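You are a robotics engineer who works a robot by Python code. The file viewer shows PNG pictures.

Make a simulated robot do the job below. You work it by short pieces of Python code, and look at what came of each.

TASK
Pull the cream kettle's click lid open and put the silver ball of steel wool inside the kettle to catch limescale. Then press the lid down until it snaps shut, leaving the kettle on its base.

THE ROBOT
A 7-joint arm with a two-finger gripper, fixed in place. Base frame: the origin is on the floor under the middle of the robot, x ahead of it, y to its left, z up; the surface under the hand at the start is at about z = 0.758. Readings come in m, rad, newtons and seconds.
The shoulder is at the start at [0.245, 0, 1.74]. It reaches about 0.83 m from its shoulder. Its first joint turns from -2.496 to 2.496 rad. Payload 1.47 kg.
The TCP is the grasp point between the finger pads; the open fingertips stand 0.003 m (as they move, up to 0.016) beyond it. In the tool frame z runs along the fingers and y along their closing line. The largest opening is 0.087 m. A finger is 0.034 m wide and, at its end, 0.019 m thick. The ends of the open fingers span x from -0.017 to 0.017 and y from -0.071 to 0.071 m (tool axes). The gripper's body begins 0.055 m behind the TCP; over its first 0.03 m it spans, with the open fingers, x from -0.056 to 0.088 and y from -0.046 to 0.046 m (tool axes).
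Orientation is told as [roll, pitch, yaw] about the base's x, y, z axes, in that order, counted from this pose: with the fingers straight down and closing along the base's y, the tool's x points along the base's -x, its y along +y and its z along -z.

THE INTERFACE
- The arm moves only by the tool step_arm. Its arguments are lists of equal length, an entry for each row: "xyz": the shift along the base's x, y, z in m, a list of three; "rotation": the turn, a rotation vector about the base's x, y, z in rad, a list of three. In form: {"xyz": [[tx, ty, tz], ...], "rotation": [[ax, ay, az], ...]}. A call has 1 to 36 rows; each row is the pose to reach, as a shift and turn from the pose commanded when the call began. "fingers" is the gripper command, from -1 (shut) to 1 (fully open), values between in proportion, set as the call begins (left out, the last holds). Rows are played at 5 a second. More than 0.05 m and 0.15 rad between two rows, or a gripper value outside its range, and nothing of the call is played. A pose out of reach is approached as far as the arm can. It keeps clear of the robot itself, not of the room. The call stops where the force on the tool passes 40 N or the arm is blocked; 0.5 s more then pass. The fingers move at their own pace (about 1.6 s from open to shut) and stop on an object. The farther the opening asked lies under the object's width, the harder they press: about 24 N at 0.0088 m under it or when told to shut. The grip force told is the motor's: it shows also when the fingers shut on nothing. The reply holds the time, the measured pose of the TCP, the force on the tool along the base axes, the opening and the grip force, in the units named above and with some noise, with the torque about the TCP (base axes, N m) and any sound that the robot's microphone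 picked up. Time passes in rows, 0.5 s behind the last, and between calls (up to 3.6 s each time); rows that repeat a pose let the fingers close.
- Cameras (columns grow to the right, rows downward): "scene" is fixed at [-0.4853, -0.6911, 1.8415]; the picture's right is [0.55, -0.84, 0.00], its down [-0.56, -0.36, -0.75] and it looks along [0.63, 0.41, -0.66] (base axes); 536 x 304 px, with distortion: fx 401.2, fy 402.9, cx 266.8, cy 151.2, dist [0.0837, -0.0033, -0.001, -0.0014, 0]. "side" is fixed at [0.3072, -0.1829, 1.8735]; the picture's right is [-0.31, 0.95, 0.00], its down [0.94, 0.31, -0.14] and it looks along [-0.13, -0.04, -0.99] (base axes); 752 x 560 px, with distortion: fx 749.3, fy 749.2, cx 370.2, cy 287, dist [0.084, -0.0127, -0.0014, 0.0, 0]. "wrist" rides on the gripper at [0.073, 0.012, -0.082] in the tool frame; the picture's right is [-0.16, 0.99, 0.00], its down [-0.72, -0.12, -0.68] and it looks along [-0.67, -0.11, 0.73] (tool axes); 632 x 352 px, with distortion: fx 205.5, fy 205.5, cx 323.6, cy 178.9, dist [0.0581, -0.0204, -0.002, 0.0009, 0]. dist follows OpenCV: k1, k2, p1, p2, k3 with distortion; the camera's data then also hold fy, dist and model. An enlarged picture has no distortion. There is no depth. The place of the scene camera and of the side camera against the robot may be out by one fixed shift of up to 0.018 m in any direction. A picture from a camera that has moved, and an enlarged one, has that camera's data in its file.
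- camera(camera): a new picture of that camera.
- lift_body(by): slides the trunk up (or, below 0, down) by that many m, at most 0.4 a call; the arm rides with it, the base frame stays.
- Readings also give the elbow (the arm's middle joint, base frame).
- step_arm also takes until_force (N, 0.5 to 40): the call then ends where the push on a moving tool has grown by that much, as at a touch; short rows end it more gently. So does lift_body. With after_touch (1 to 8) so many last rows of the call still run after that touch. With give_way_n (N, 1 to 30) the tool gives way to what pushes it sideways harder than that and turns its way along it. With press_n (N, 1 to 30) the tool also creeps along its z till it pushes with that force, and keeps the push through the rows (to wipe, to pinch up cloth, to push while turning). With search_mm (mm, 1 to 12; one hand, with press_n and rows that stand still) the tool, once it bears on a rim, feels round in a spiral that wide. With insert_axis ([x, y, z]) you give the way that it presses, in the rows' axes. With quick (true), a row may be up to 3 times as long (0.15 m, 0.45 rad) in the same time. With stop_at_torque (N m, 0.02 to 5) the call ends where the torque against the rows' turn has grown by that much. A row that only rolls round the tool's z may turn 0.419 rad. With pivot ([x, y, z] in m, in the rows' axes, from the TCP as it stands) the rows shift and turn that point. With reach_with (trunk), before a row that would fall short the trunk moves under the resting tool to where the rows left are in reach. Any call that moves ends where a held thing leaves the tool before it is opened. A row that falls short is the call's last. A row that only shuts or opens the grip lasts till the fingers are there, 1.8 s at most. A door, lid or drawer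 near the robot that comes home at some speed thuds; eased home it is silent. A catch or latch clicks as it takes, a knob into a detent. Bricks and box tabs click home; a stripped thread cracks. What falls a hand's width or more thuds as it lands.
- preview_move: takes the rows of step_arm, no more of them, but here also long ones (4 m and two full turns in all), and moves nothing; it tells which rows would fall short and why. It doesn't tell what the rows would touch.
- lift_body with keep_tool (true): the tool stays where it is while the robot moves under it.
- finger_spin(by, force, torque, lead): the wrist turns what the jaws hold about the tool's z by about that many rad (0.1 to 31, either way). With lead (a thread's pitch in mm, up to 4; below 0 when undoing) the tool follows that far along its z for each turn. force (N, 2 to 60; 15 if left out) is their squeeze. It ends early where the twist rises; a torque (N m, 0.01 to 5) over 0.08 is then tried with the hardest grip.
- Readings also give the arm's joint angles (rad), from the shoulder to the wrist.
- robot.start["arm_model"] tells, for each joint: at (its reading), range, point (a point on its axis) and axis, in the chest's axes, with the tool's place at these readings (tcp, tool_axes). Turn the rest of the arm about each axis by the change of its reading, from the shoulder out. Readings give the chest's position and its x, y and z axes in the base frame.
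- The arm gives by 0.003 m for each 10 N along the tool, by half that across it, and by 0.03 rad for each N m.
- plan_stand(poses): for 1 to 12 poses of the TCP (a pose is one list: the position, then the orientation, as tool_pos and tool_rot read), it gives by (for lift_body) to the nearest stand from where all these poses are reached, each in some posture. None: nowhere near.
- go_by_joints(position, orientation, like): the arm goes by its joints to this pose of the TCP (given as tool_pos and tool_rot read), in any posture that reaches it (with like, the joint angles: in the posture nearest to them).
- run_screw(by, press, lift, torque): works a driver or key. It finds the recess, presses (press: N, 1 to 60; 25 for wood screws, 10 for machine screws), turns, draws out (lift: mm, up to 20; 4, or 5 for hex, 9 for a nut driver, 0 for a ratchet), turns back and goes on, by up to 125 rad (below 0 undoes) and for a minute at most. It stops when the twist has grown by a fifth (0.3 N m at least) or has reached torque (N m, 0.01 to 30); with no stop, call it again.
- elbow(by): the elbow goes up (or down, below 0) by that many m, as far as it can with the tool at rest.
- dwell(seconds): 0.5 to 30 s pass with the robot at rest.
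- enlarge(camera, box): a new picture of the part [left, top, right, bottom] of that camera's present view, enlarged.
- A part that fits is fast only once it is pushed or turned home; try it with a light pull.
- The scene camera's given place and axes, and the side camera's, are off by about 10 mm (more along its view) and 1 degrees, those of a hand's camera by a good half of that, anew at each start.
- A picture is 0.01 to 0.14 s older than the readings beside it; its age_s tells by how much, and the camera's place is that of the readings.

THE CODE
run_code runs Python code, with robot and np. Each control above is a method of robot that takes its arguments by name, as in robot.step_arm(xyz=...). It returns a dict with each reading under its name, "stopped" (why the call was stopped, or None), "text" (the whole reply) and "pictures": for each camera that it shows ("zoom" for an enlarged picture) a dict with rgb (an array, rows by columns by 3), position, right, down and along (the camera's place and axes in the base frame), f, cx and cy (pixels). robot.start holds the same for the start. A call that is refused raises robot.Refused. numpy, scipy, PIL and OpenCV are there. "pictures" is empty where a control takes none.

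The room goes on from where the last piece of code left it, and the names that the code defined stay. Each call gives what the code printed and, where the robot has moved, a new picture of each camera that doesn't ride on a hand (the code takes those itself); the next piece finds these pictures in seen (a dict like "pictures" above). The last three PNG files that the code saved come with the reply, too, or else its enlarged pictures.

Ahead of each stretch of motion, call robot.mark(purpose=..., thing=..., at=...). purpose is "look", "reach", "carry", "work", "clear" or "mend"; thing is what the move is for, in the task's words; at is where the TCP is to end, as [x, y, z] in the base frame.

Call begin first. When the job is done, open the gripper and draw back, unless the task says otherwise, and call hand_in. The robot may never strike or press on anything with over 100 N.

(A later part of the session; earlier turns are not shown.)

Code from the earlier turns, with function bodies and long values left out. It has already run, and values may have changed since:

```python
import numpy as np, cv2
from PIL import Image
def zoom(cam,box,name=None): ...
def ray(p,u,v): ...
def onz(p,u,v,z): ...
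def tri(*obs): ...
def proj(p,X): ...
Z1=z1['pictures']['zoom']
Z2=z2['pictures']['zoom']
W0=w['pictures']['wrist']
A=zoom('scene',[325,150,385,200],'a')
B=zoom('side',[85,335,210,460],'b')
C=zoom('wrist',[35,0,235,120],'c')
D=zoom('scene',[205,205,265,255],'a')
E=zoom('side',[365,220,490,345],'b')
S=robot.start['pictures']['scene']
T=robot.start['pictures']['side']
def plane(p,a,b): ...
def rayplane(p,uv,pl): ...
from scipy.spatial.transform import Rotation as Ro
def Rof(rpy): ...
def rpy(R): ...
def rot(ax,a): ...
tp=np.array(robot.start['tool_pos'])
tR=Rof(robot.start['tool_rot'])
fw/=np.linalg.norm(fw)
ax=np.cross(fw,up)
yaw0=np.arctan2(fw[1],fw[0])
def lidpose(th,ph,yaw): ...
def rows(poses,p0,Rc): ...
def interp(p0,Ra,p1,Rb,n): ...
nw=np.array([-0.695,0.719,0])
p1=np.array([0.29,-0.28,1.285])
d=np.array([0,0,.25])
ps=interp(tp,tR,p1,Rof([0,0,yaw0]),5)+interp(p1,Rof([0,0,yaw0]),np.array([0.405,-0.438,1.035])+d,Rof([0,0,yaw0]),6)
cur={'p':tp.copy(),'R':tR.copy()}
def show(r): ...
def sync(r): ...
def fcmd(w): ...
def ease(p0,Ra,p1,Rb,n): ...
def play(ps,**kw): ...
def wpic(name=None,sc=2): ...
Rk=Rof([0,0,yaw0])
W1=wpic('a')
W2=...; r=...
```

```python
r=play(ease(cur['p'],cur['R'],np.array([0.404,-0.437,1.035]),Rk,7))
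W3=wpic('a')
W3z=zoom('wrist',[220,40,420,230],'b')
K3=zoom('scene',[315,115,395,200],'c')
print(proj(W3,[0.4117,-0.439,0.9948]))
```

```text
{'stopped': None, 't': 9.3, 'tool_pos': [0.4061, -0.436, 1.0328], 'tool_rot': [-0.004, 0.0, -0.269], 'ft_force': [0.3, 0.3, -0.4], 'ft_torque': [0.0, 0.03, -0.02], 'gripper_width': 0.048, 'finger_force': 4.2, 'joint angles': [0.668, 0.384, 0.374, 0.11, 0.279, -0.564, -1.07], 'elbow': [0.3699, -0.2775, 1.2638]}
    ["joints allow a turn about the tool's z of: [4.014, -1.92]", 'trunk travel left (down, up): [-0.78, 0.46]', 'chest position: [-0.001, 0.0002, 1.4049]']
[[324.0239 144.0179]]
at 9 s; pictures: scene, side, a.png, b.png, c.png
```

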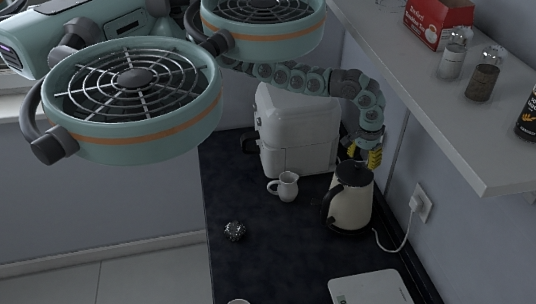

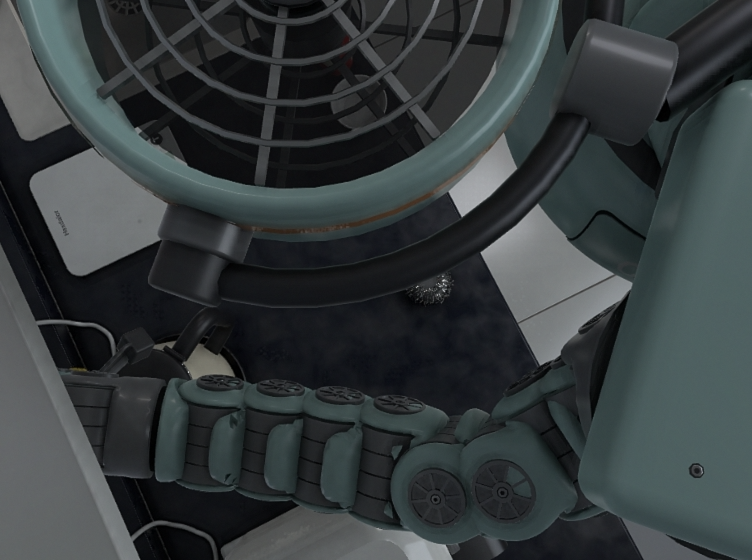

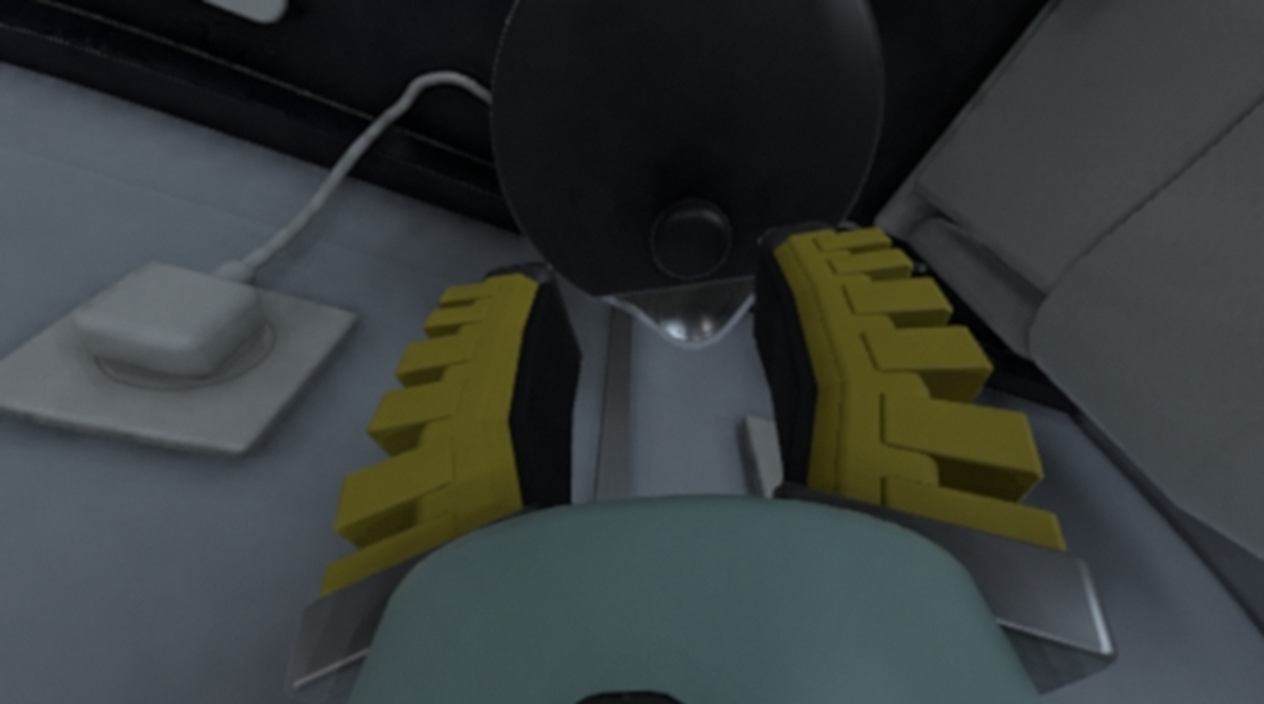

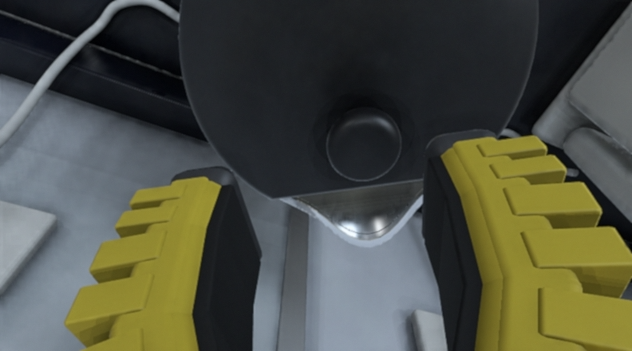

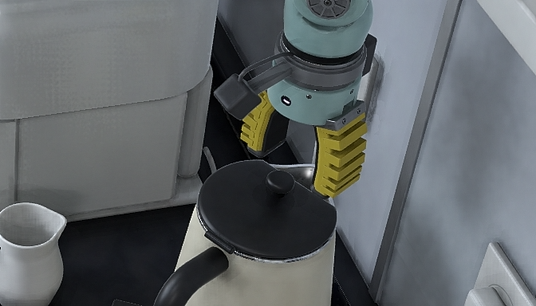

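```python
print('knob',tri((C,216,231),(W3z,364,147)),tri((C,216,231),(W3z,364,147),(W1,284,140)))
print('cornerA',tri((C,203,267),(W3z,273,197)))
print('spout',tri((C,325,337),(W3z,367,243)))
print('knob scene',tri((A,289,92),(W3z,364,147)),'side',tri((B,294,329),(W3z,364,147)))
o,d=ray(W3z,364,147);print(o,d,W3z['f'])
for z in (0.97,0.98,0.99,1.0):
    X=onz(W3z,364,147,z);dep=(X-o)@W3z['along'];print(z,X,'knob dia',74*dep/W3z['f'])
pc=np.array(r['tool_pos']);Rc=Rof(r['tool_rot'])
for s in (-1,1):
    for x in (-0.017,0.017):
        X=pc+Rc@np.array([x,s*0.024,0.012]); print(s,x,proj(K3,X),proj(W3z,X))
K4=zoom('scene',[340,130,395,180],'a')
for s in (-1,1):
    for x in (-0.017,0.017):
        X=pc+Rc@np.array([x,s*0.024,0.012]); print(s,x,proj(K4,X))
def bright(p,name,g=0.6,sc=2):
    im=(255*(p['rgb']/255.)**g).astype(np.uint8);Image.fromarray(cv2.resize(im,None,fx=sc,fy=sc,interpolation=cv2.INTER_CUBIC)).save(name+'.png')
bright(K4,'a');bright(W3z,'b')
```

```text
knob (array([ 0.3938, -0.4177,  1.0065]), [0.002, 0.002]) (array([ 0.3937, -0.4177,  1.0064]), [0.0019, 0.002, 0.0001])
cornerA (array([ 0.4104, -0.4602,  0.9867]), [0.0011, 0.0011])
spout (array([ 0.4585, -0.4374,  0.9757]), [0.0005, 0.0005])
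knob scene (array([ 0.4159, -0.4287,  0.9819]), [0.0097, 0.0097]) side (array([ 0.4072, -0.429 ,  0.9958]), [0.0105, 0.0105])
[ 0.3399 -0.4067  1.1146] [ 0.4578 -0.096  -0.8839] 386.9
0.97 [ 0.4148 -0.4224  0.97  ] knob dia 0.02998153932934974
0.98 [ 0.4096 -0.4213  0.98  ] knob dia 0.027908127204221814
0.99 [ 0.4044 -0.4202  0.99  ] knob dia 0.02583471507909389
1.0 [ 0.3993 -0.4191  1.    ] knob dia 0.02376130295396597
-1 -0.017 [[315.8834 165.5925]] [[262.8744 267.3721]]
-1 0.017 [[289.8007 184.4428]] [[231.5781 182.6794]]
1 -0.017 [[270.2465 136.6957]] [[405.0487 250.9313]]
1 0.017 [[244.1119 154.7252]] [[403.5017 158.5862]]
-1 -0.017 [[272.7482 189.451 ]]
-1 0.017 [[228.3901 221.5092]]
1 -0.017 [[195.1348 140.307 ]]
1 0.017 [[150.6884 170.9693]]
at 9 s; pictures: a.png, b.png
```

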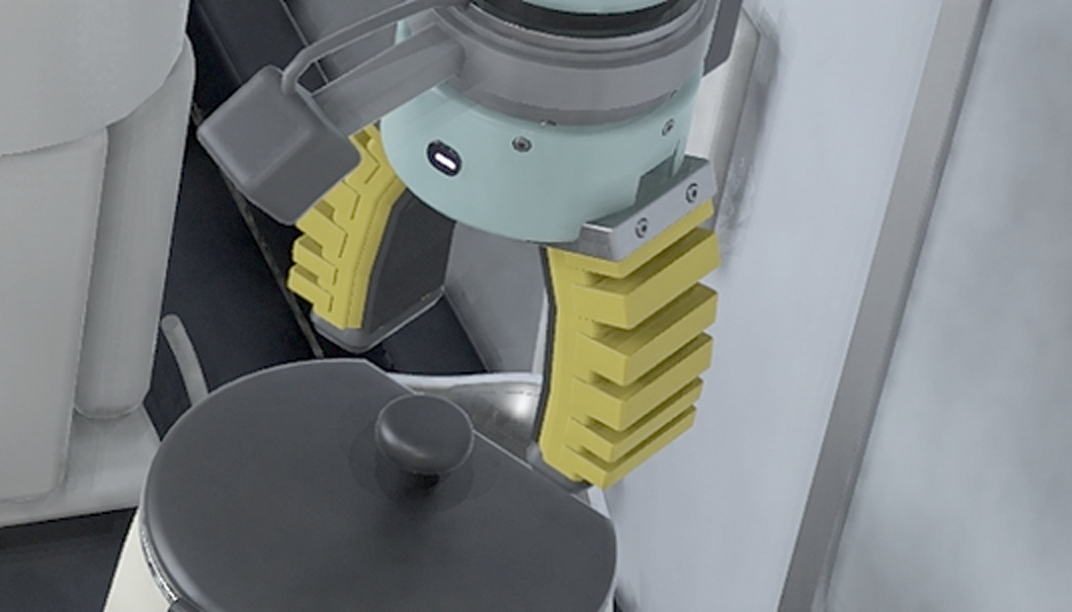

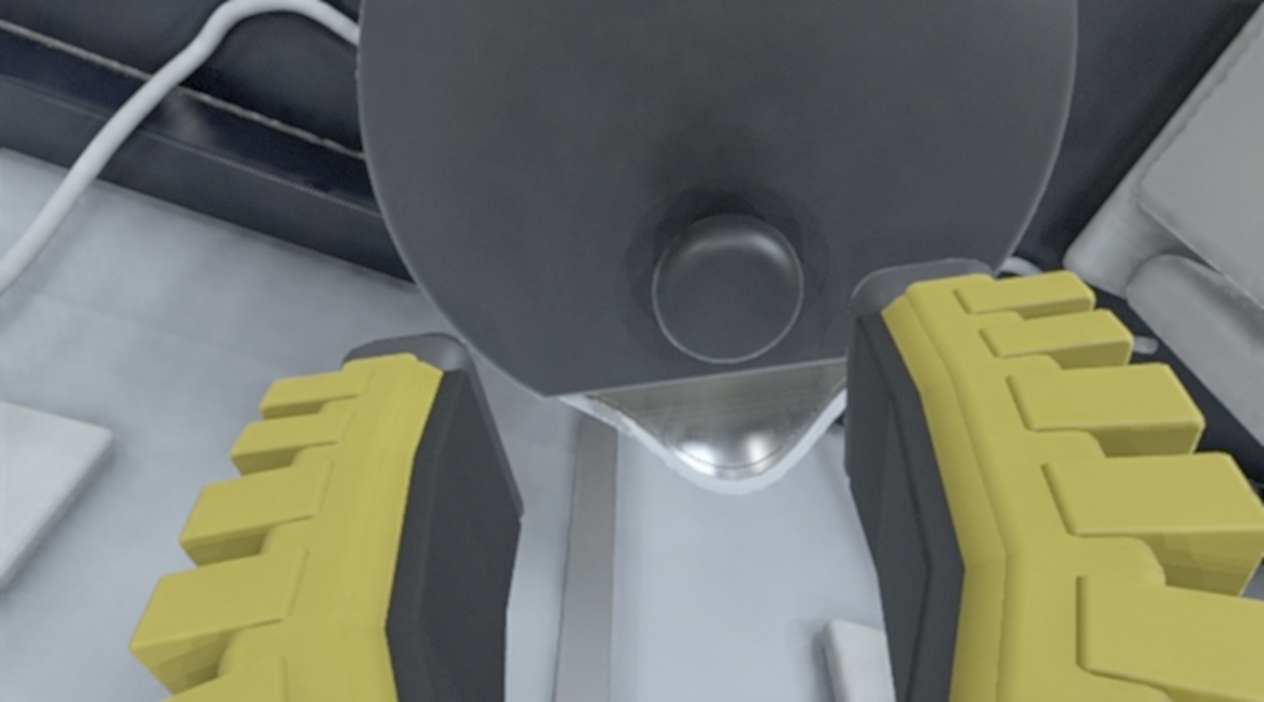

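```python
from scipy.optimize import least_squares
# camera record: (picture, kind, tool pose)
tpW={'0':(tp,tR),'1':(np.array([0.2881,-0.2821,1.2842]),Rof([0.001,-0.003,-0.269])),'2':(np.array([0.2867,-0.2821,1.0348]),Rof([0.001,-0.001,-0.269])),'3':(pc,Rc)}
cams={'A':(A,'scene'),'K4':(K4,'scene'),'S':(S,'scene'),'D':(D,'scene'),'Z2':(Z2,'scene'),'B':(B,'side'),'T':(T,'side'),'E':(E,'side'),'Z1':(Z1,'side'),
      'C':(C,'0'),'W0':(W0,'0'),'W1':(W1,'1'),'W2':(W2,'2'),'W3':(W3,'3'),'W3z':(W3z,'3')}
obs={
'knobtop':[('A',289,92),('B',294,329),('C',216,231),('W3z',364,147),('W1',284,140)],
'cornerA':[('A',384,142),('B',131,337),('C',203,267),('W3z',272,198)],
'cornerB':[('A',258,58),('B',385,511),('C',366,284)],
'hingeA':[('A',206,212),('B',447,57),('C',113,23)],
'hingeB':[('A',163,184),('B',535,114),('C',197,38)],
'spout':[('A',368,72),('B',178,548),('C',325,337),('W3z',367,243)],
'switch':[('Z2',172,172),('Z1',611,330),('C',548,38),('W2',326,112),('W1',324,65)],
's_tf':[('Z2',456,117),('W2',136,304),('W3',121.5,226.5)],
's_tn':[('Z2',500,179),('W2',56.5,296),('W1',170,163)],
's_bn':[('Z2',475,231),('W2',106,235),('W3',77.5,131.5),('W1',186.5,141.5)],
's_bf':[('W2',170,244),('W3',179,158)],
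'wool':[('D',264,141),('E',378,272)],
}
# finger tip inner corners (sx,sy): seen pixels
fobs=[('W3z',1,-1,233,171),('W3z',-1,-1,261,256),('W3z',1,1,426,148),('W3z',-1,1,423,237),('K4',1,1,181,175),('K4',-1,1,222,146),('K4',1,-1,264,229)]
def adj(name,x):
    p,k=cams[name];q=dict(p)
    if k in('scene','side'):
        i=0 if k=='scene' else 6
        dp=x[i:i+3]+x[18:21];dR=Ro.from_rotvec(x[i+3:i+6]).as_matrix()
    else:
        Rt=tpW[k][1];dp=Rt@x[12:15];dR=Ro.from_rotvec(Rt@x[15:18]).as_matrix()
    q['position']=np.array(p['position'])+dp
    for a in('right','down','along'):q[a]=dR@np.array(p[a])
    return q
def solve():
    names=list(obs)
    x0=np.concatenate([np.zeros(21),[0.016,0.026,0.013]]+[tri(*[(cams[c][0],u,v) for c,u,v in obs[n]])[0] for n in names])
    def res(x):
        out=[x[0:3]/0.008,x[3:6]/0.012,x[6:9]/0.008,x[9:12]/0.012,x[12:15]/0.004,x[15:18]/0.007,x[18:21]/0.01,(x[21:24]-[0.016,0.026,0.013])/[0.0015,0.003,0.002]]
        cs={c:adj(c,x) for c in cams}
        for i,n in enumerate(names):
            X=x[24+3*i:27+3*i]
            for c,u,v in obs[n]:
                sg=np.hypot(1.0 if cs[c]['f']<300 else 2.0,cs[c]['f']*(0.003 if cams[c][1] not in('scene','side') else 0.0003))
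                out.append((proj(cs[c],X)[0]-[u,v])/sg)
        for c,sx,sy,u,v in fobs:
            X=pc+Rc@(x[21:24]*[sx,sy,1]);out.append((proj(cs[c],X)[0]-[u,v])/3.)
        return np.concatenate(out)
    s=least_squares(res,x0,loss='soft_l1',f_scale=2,x_scale=0.01)
    cov=np.linalg.inv(s.jac.T@s.jac);sd=np.sqrt(np.diag(cov))
    print('cost',s.cost,len(s.fun));print(s.x[:24].reshape(-1,3))
    P={n:s.x[24+3*i:27+3*i] for i,n in enumerate(names)}
    for i,n in enumerate(names):print(n,P[n],sd[24+3*i:27+3*i])
    return s,P
sol,P=solve();print(np.round(sol.fun[24:],1))
```

```text
cost 17.159894202622606 120
[[ 0.0011 -0.0032  0.0109]
 [ 0.0057  0.0073  0.0078]
 [-0.0033  0.0069 -0.0113]
 [-0.0016 -0.0007 -0.0009]
 [-0.0048 -0.005   0.0024]
 [-0.005  -0.0044 -0.0121]
 [-0.0034  0.0052 -0.0004]
 [ 0.0157  0.0258  0.0124]]
knobtop [ 0.4035 -0.4243  0.998 ] [0.0016 0.0007 0.0027]
cornerA [ 0.4218 -0.471   0.9739] [0.0017 0.0009 0.0028]
cornerB [ 0.443  -0.3929  0.9738] [0.0018 0.0009 0.0029]
hingeA [ 0.3276 -0.4179  0.9757] [0.0016 0.001  0.0027]
hingeB [ 0.3357 -0.3914  0.9718] [0.0016 0.001  0.0027]
spout [ 0.4693 -0.4425  0.968 ] [0.0018 0.0009 0.0028]
switch [ 0.3624 -0.313   0.7985] [0.0021 0.0014 0.0041]
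s_tf [ 0.4042 -0.5986  1.0234] [0.0017 0.0021 0.0025]
s_tn [ 0.3475 -0.6596  1.0234] [0.002  0.0022 0.0027]
s_bn [ 0.3466 -0.6577  0.9411] [0.0016 0.0021 0.0028]
s_bf [ 0.4041 -0.5997  0.9411] [0.0025 0.0051 0.0047]
wool [ 0.126  -0.1425  0.7902] [0.0027 0.0026 0.0054]
[ 0.3 -0.   0.5 -0.4  0.2  0.7 -0.1  0.3 -0.5 -0.1  0.2 -0.6  0.1  0.1
  0.3 -0.1 -0.6 -0.4 -0.   0.3  0.2  0.4 -0.6 -0.   0.1 -0.5  0.  -1.
  0.6  0.6  0.1  0.5  0.1  1.1 -0.7 -0.7 -0.9  0.6 -0.6  0.  -0.  -0.3
  0.7  0.3 -0.5  0.1  0.2 -0.4 -0.1  0.5 -0.2 -0.2  0.3  1.  -0.1 -0.4
 -0.1 -0.9 -0.1  0.4 -0.3 -0.9  0.2 -0.9 -1.4  1.   0.3 -0.1  0.8 -0.5
 -0.8  0.1  1.1  0.1  0.4  0.  -0.3 -0.  -0.7 -0.1 -0.4  0.1  0.   0.4
  0.3 -0.1  0.3 -0.6  0.   0.2  0.5  0.   0.4  0.2  0.6  0.1]
at 9 s; pictures: none, as the robot has not moved
```

```python
hinge=np.array([0.3317,-0.4046,0.973]);knob=P['knobtop'].copy()
g=np.array([knob[0],knob[1],0.997])
robot.mark(purpose='reach',thing="knob of the kettle's click lid",at=list(map(float,g)))
p0=cur['p']
ps=[(np.array([*(p0[:2]+(g[:2]-p0[:2])*a),p0[2]+(g[2]-p0[2])*b]),Rk) for a,b in((0.4,0.12),(0.75,0.26),(0.95,0.39),(1,0.52),(1,0.65),(1,0.78),(1,0.9),(1,1))]
r=play(ps,until_force=4)
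W4=zoom('wrist',[220,70,420,260]);bright(W4,'a')
K5=zoom('scene',[330,135,390,185]);bright(K5,'b')
cams['W4']=(W4,'4');tpW['4']=(np.array(r['tool_pos']),Rof(r['tool_rot']))
print(proj(adj('W4',sol.x),knob)*2)
```

```text
{'stopped': None, 't': 12.2, 'tool_pos': [0.4039, -0.4234, 0.9958], 'tool_rot': [-0.004, 0.0, -0.269], 'ft_force': [0.0, -0.3, 0.4], 'ft_torque': [0.01, 0.02, -0.02], 'gripper_width': 0.048, 'finger_force': 4.4, 'joint angles': [0.637, 0.351, 0.379, 0.105, 0.347, -0.531, -1.051], 'elbow': [0.3639, -0.2646, 1.2389]}
    ["joints allow a turn about the tool's z of: [4.014, -1.92]", 'trunk travel left (down, up): [-0.78, 0.46]', 'chest position: [-0.001, 0.0002, 1.4049]']
[[648.4879 375.8212]]
at 12 s; pictures: scene, side, a.png, b.png
```

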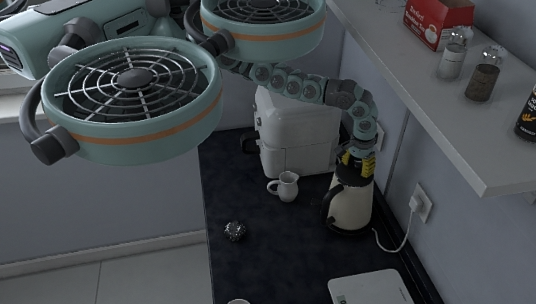

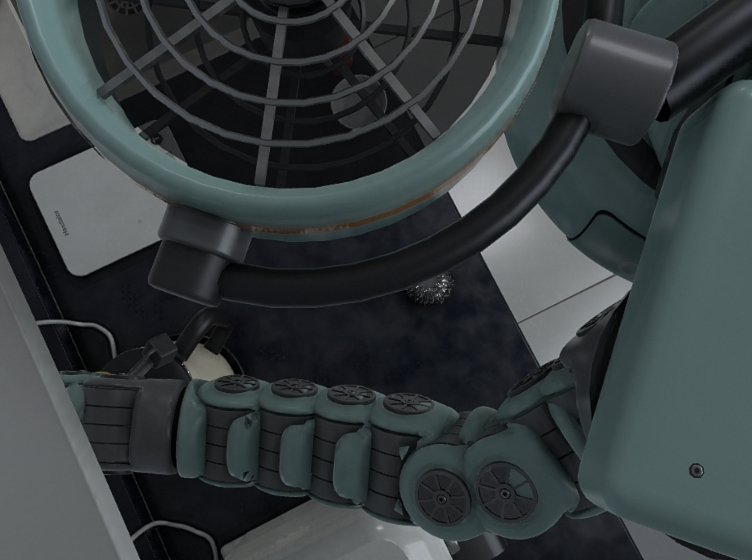

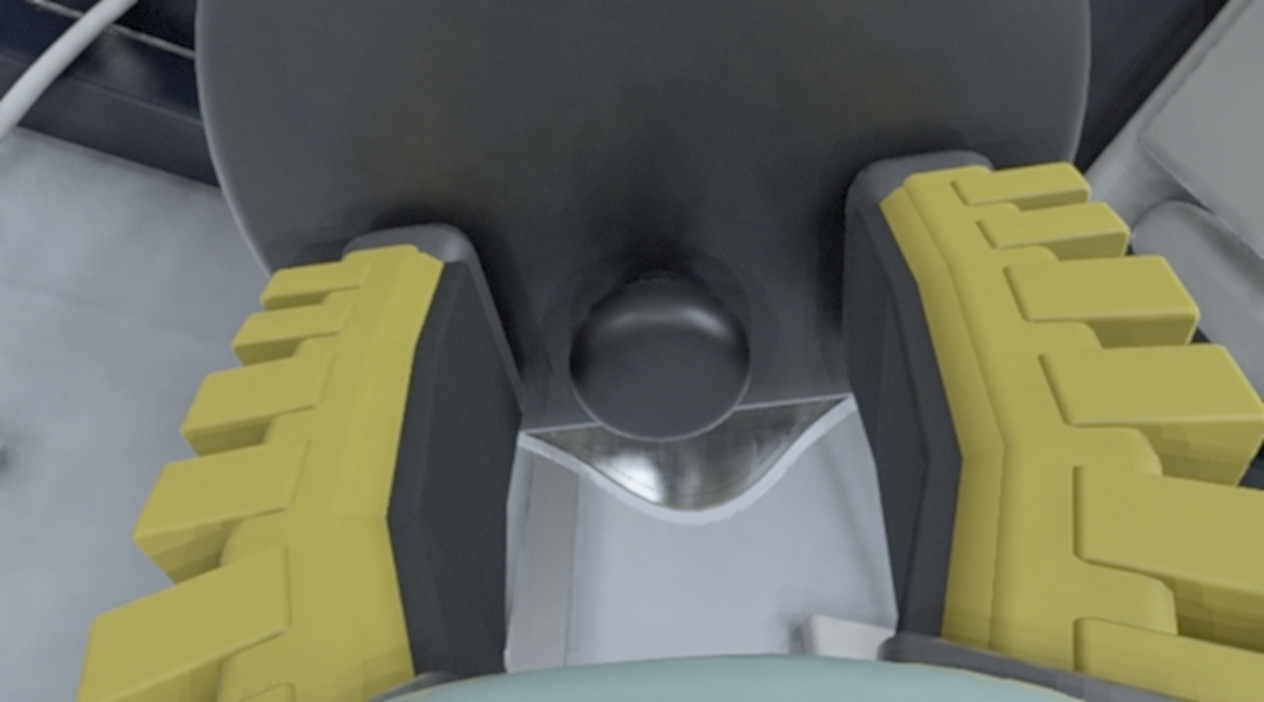

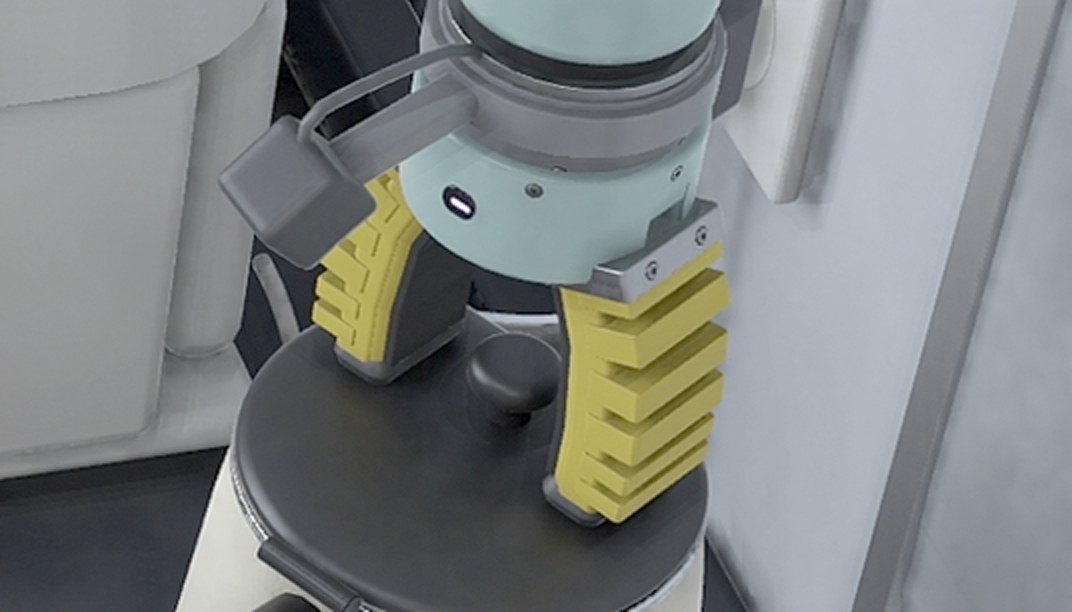

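```python
robot.mark(purpose='work',thing="pull the kettle's click lid open",at=list(map(float,hinge+rot(ax,1.57)@(g-hinge))))
r=play([(cur['p'],cur['R'])],fingers=-1)
W5=zoom('wrist',[220,70,420,260]);bright(W5,'a')
K5=zoom('scene',[330,135,390,185]);bright(K5,'b')
g0=cur['p'].copy();Rg=cur['R'].copy()
def arc(th,ph=None):
    ph=th if ph is None else ph
    return hinge+rot(ax,th)@(g0-hinge),rot(ax,ph)@Rg
print(robot.preview_move(**rows([arc(t) for t in np.arange(0.1,1.95,0.1)],cur['p'],cur['R']))['text'])
```

```text
{'stopped': None, 't': 13.2, 'tool_pos': [0.4049, -0.425, 0.9973], 'tool_rot': [-0.007, -0.001, -0.267], 'ft_force': [-0.3, -2.5, -0.1], 'ft_torque': [-0.04, 0.04, 0.0], 'gripper_width': 0.0166, 'finger_force': 24.6, 'joint angles': [0.639, 0.351, 0.379, 0.105, 0.344, -0.531, -1.051], 'elbow': [0.3639, -0.2646, 1.2389]}
    ['mean force: [-0.39, -1.29, 0.34]', "joints allow a turn about the tool's z of: [4.014, -1.92]", 'trunk travel left (down, up): [-0.78, 0.46]', 'chest position: [-0.001, -0.0, 1.4049]']
would fall short: row 17, 18, 19 (row 17: the arm can't take that pose from this posture; short by 0.004 m and 0.052 rad; the last pose is in reach with the trunk moved by -0.1 m; with reach_with the robot looks for a place from which the rows are in reach)
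at 13 s; pictures: scene, side, a.png, b.png
```

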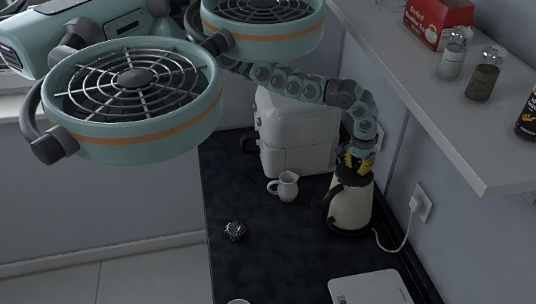

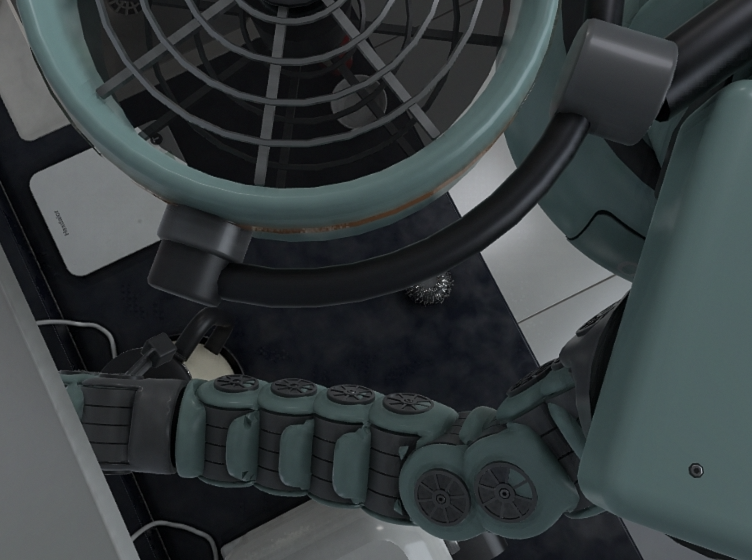

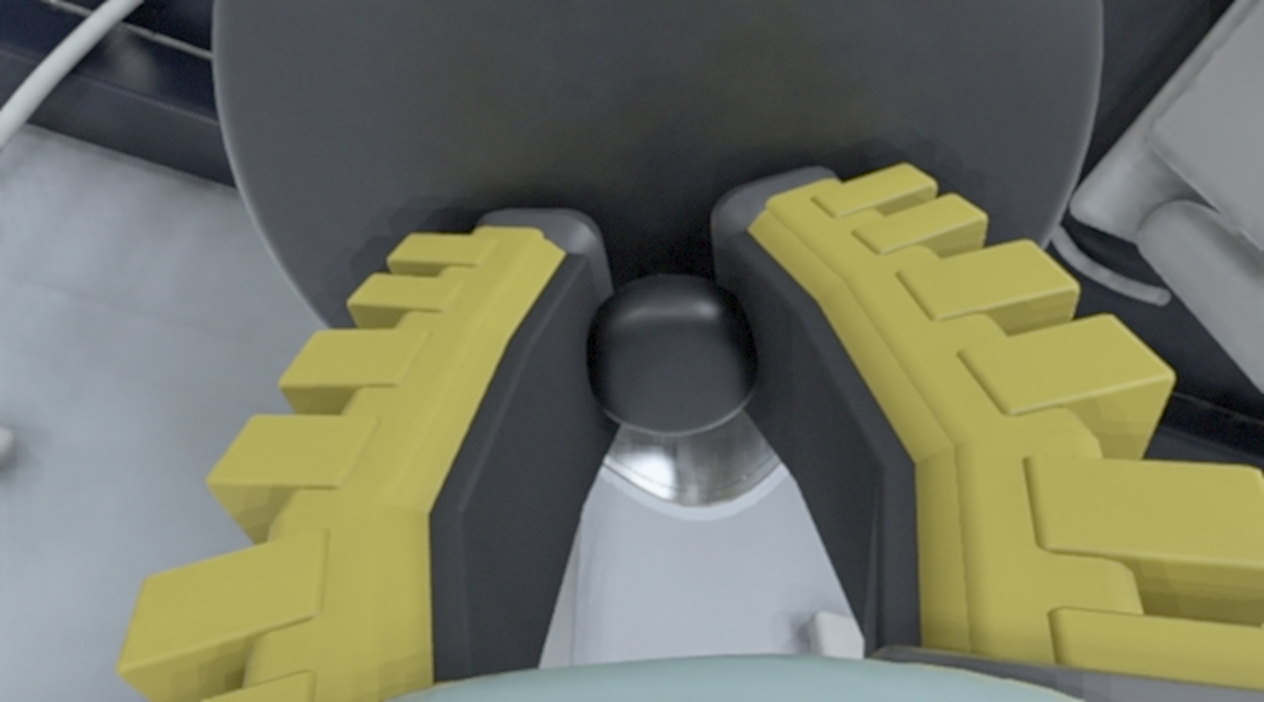

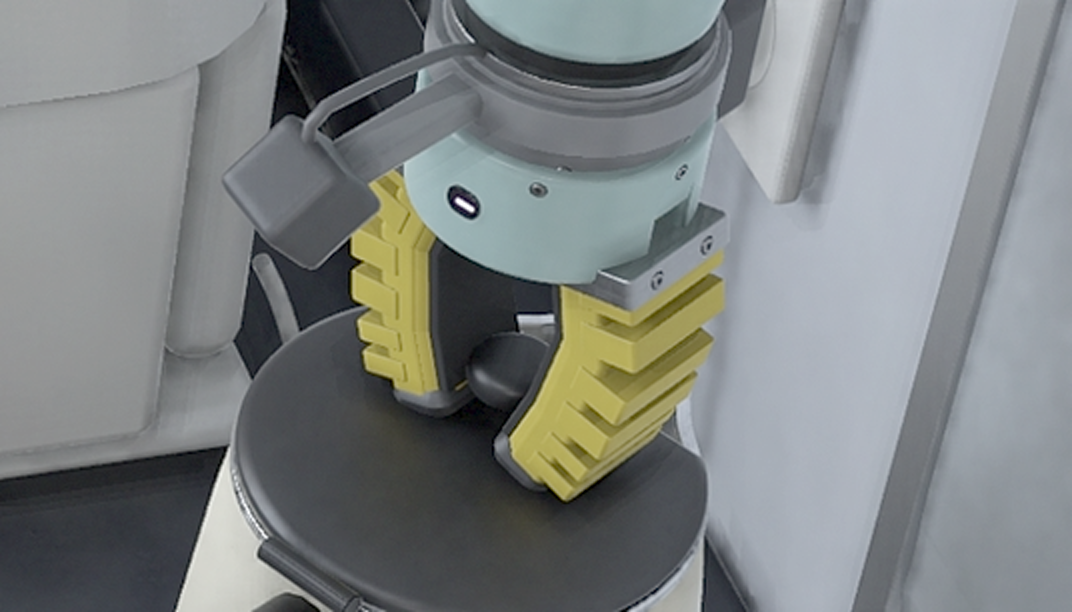

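```python
cpt=np.array([0,0,0.004])
c0=g0+Rg@cpt
def arc(th,ph=None):
    ph=0.85*th if ph is None else ph
    R=rot(ax,ph)@Rg
    return hinge+rot(ax,th)@(c0-hinge)-R@cpt,R
r=play([arc(t) for t in (0.03,0.07,0.12,0.18,0.25,0.33,0.41,0.5)],until_force=22)
W5=wpic('a')
K5=zoom('scene',[300,110,400,245]);bright(K5,'b')
```

```text
{'stopped': None, 't': 15.5, 'tool_pos': [0.3852, -0.418, 1.0295], 'tool_rot': [-0.003, -0.422, -0.26], 'ft_force': [-1.5, -2.9, -2.0], 'ft_torque': [-0.01, -0.07, 0.02], 'gripper_width': 0.0166, 'finger_force': 24.0, 'joint angles': [0.862, 0.192, 0.503, 0.276, 1.189, -0.539, -0.949], 'elbow': [0.2386, -0.2409, 1.2093]}
    ["joints allow a turn about the tool's z of: [4.014, -2.094]", 'trunk travel left (down, up): [-0.78, 0.46]', 'chest position: [-0.0006, 0.0011, 1.4067]']
at 16 s; pictures: scene, side, a.png, b.png
```

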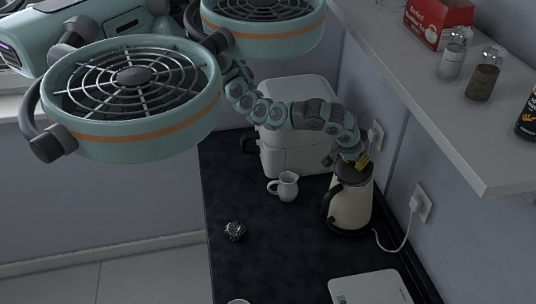

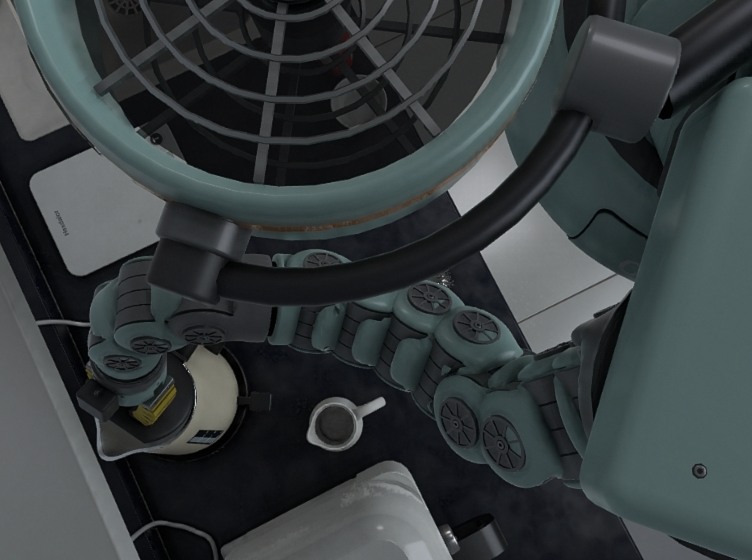

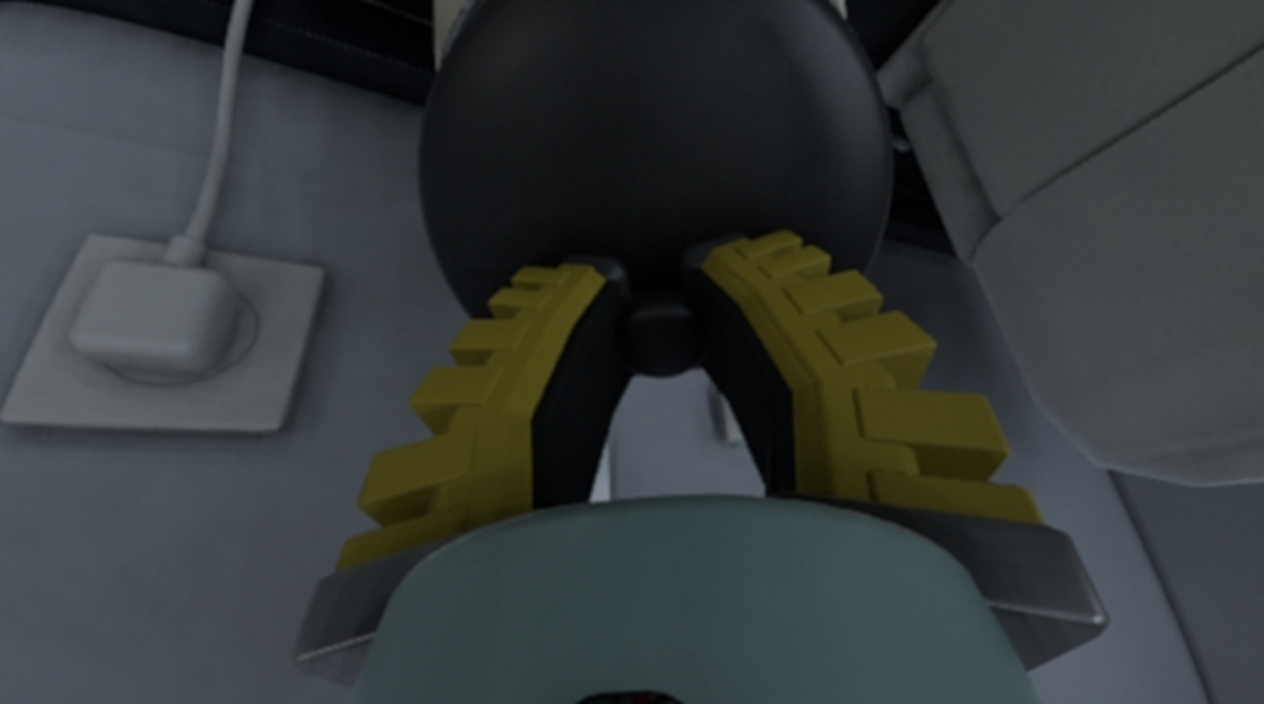

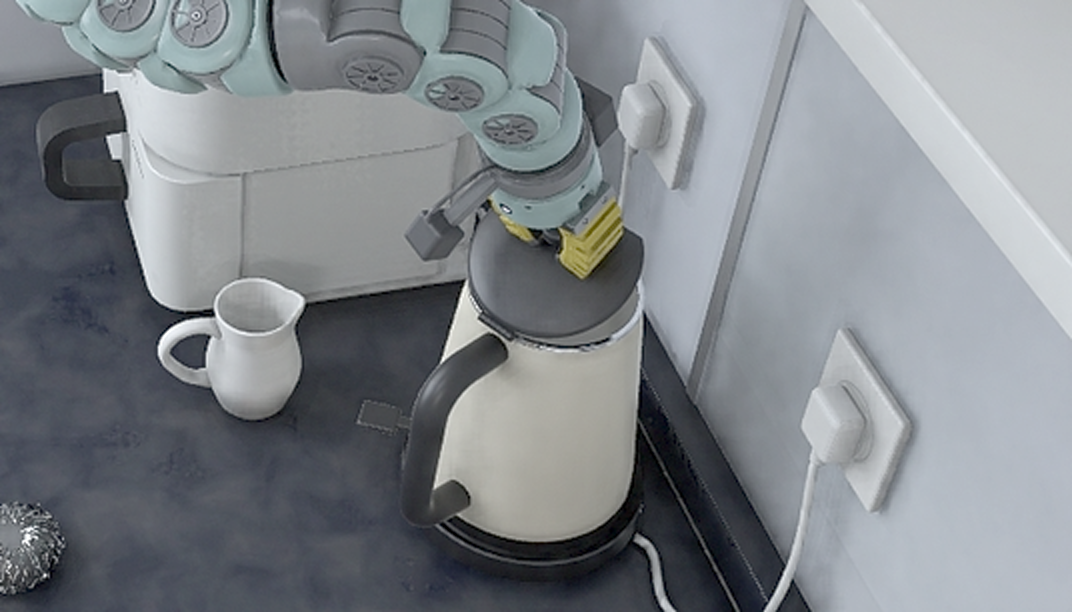

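```python
hy=-ax  # horizontal hinge direction (+y-ish)
def arc2(th):
    p,R=arc(th,0.86*th);return p-0.001*hy*min(1,(th-0.5)/0.2),R
ths=[0.6,0.71,0.82,0.93,1.04,1.15,1.25,1.34,1.42,1.49,1.55]
ps=[arc2(t) for t in ths]
pv=robot.preview_move(**rows(ps+[arc2(t) for t in (1.6,1.7,1.8,1.9)],cur['p'],cur['R']))['text'];print(pv)
r=play(ps,until_force=4.5)
def lidangle(r):
    c=np.array(r['tool_pos'])+Rof(r['tool_rot'])@cpt-hinge;b=c0-hinge
    return np.arctan2(c[2],c@fw)-np.arctan2(b[2],b@fw),np.hypot(c[2],c@fw),np.hypot(b[2],b@fw)
print(lidangle(r))
W5=wpic('a')
K5=zoom('scene',[300,110,400,245]);bright(K5,'b')
K6=zoom('side',[50,270,290,480]);bright(K6,'c',sc=1)
```

```text
every row is in reach
{'stopped': None, 't': 19.2, 'tool_pos': [0.3123, -0.4004, 1.0494], 'tool_rot': [-0.006, -1.331, -0.259], 'ft_force': [2.8, -0.6, 1.5], 'ft_torque': [0.05, -0.05, -0.03], 'gripper_width': 0.0151, 'finger_force': 25.0, 'joint angles': [1.588, 0.169, 0.274, 0.206, 1.792, -0.548, -1.749], 'elbow': [0.1386, -0.1886, 1.1346]}
    ["joints allow a turn about the tool's z of: [5.585, -1.222]", 'trunk travel left (down, up): [-0.78, 0.46]', 'chest position: [-0.0002, 0.0012, 1.4068]']
(np.float64(1.5166077367985433), np.float64(0.07711439953986894), np.float64(0.07712107095384016))
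at 19 s; pictures: scene, side, a.png, b.png, c.png
```

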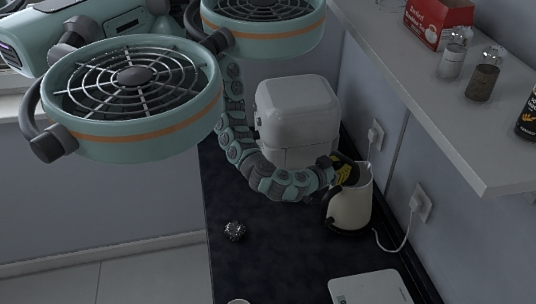

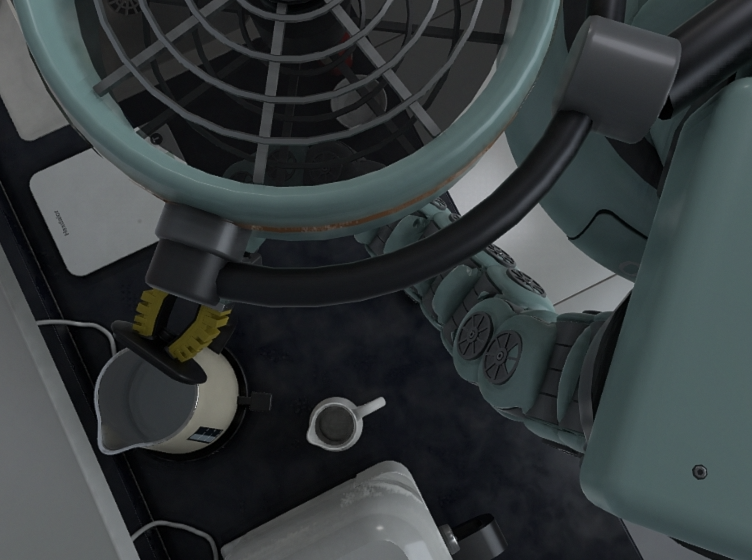

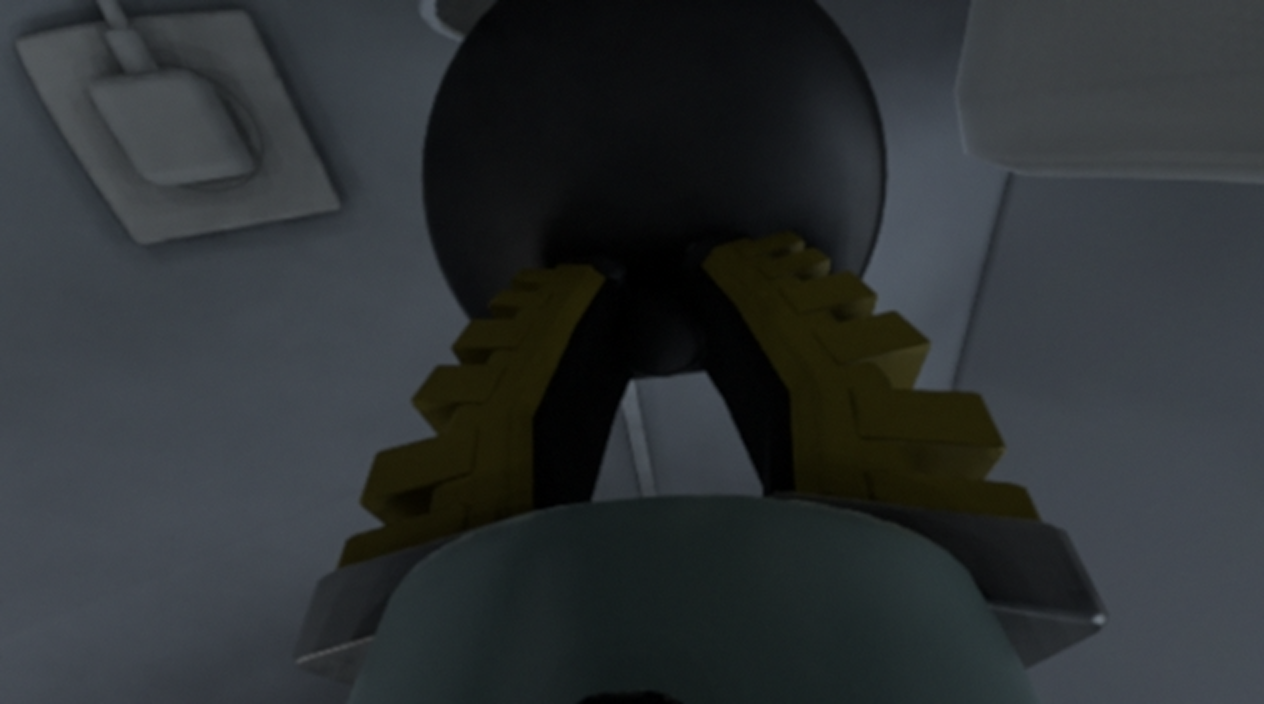

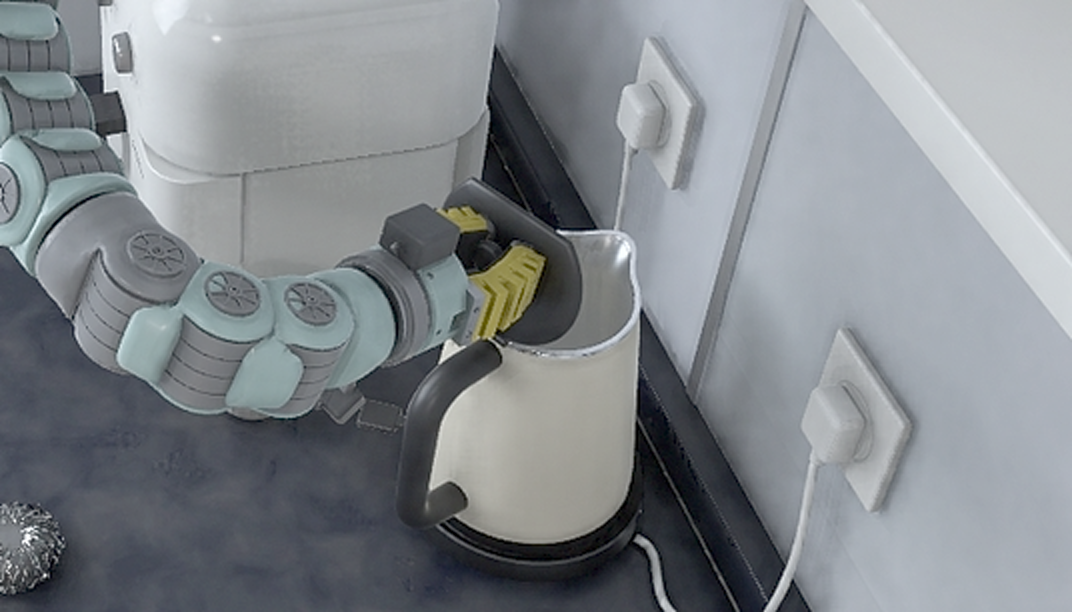

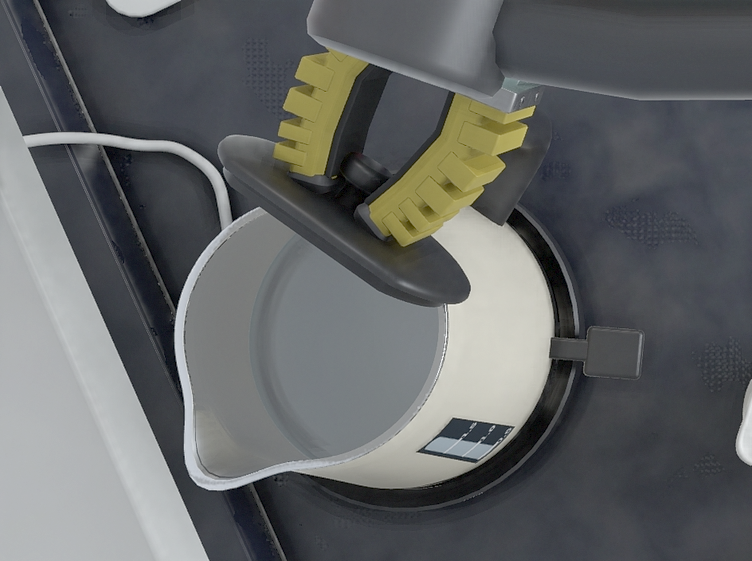

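```python
N1=zoom('side',[70,290,290,480]);N2=zoom('scene',[300,140,400,250])
def ov(a,b,name,sc=1):
    ga=cv2.cvtColor(a['rgb'],cv2.COLOR_RGB2GRAY);gb=cv2.cvtColor(b['rgb'],cv2.COLOR_RGB2GRAY)
    im=np.dstack([ga,gb,gb]);im=(255*(im/255.)**0.7).astype(np.uint8)
    Image.fromarray(cv2.resize(im,None,fx=sc,fy=sc,interpolation=cv2.INTER_CUBIC)).save(name+'.png')
ov(Z1,N1,'a',1.5);ov(Z2,N2,'b',2.4)
```

```text
at 19 s; pictures: a.png, b.png
```

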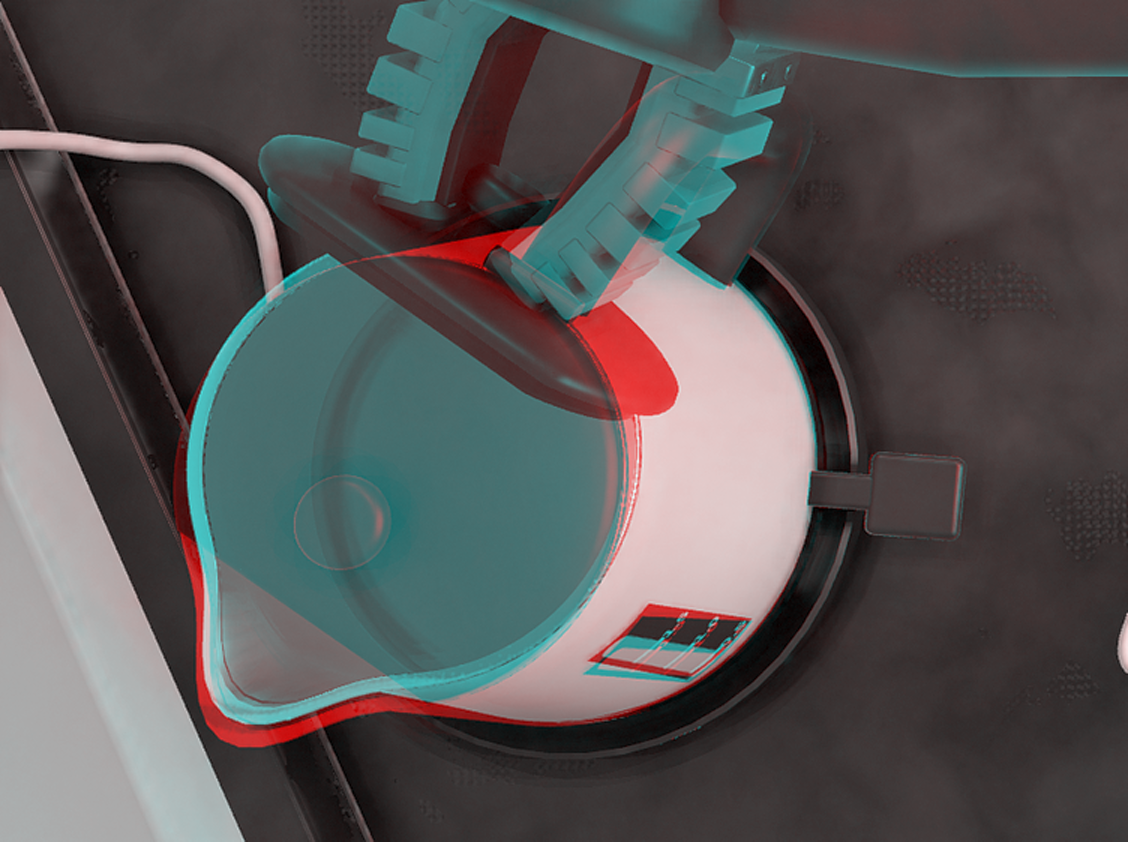

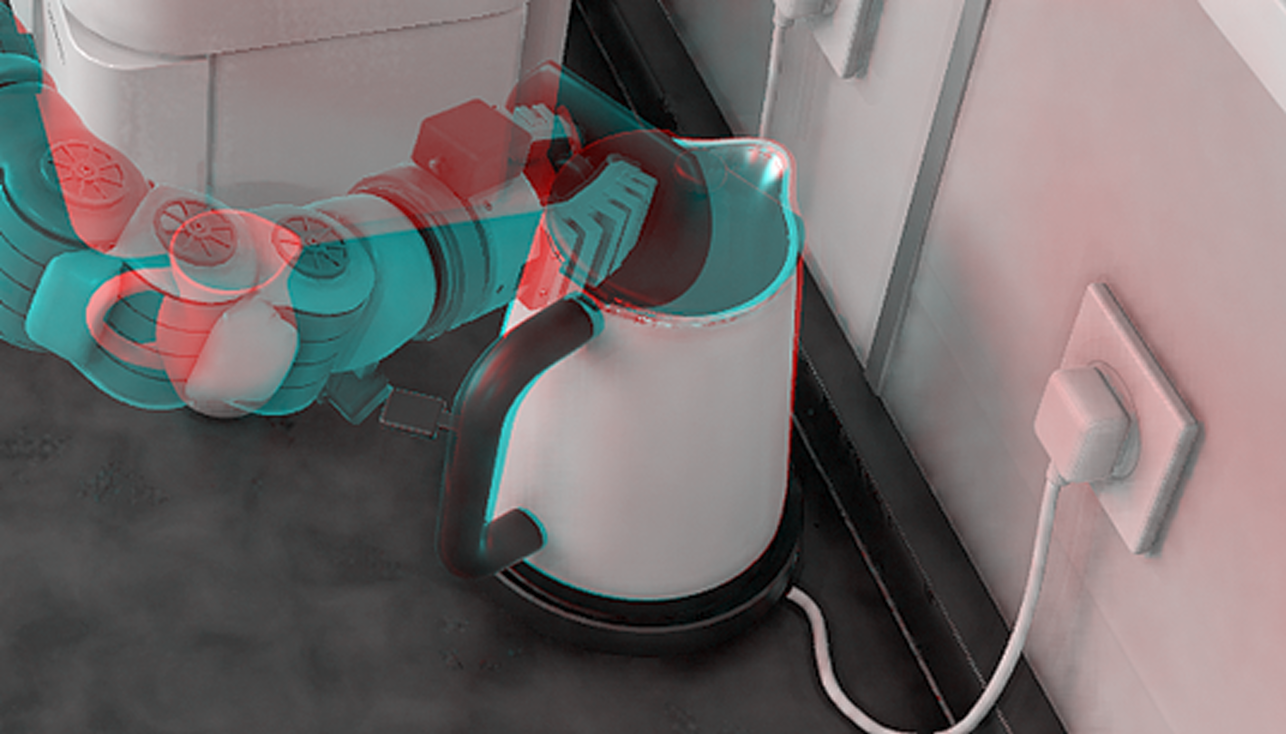

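```python
p0=cur['p'].copy();Rr=cur['R'].copy()
robot.mark(purpose='mend',thing='cream kettle, eased flat on its base',at=list(map(float,p0+0.007*fw)))
r=play([(p0+fw*s,Rr) for s in (0.0025,0.005,0.007)])
N1=zoom('side',[70,290,290,480]);N2=zoom('scene',[300,140,400,250])
ov(Z1,N1,'a',1.5);ov(Z2,N2,'b',2.4)
```

```text
{'stopped': None, 't': 20.1, 'tool_pos': [0.3193, -0.4016, 1.0486], 'tool_rot': [-0.019, -1.33, -0.248], 'ft_force': [1.8, -0.3, 4.6], 'ft_torque': [0.03, 0.02, 0.04], 'gripper_width': 0.016, 'finger_force': 24.2, 'joint angles': [1.578, 0.168, 0.267, 0.209, 1.785, -0.543, -1.744], 'elbow': [0.1411, -0.1873, 1.1297]}
    ["joints allow a turn about the tool's z of: [5.585, -1.222]", 'trunk travel left (down, up): [-0.78, 0.46]', 'chest position: [-0.0002, 0.0011, 1.4067]']
at 20 s; pictures: scene, side, a.png, b.png
```

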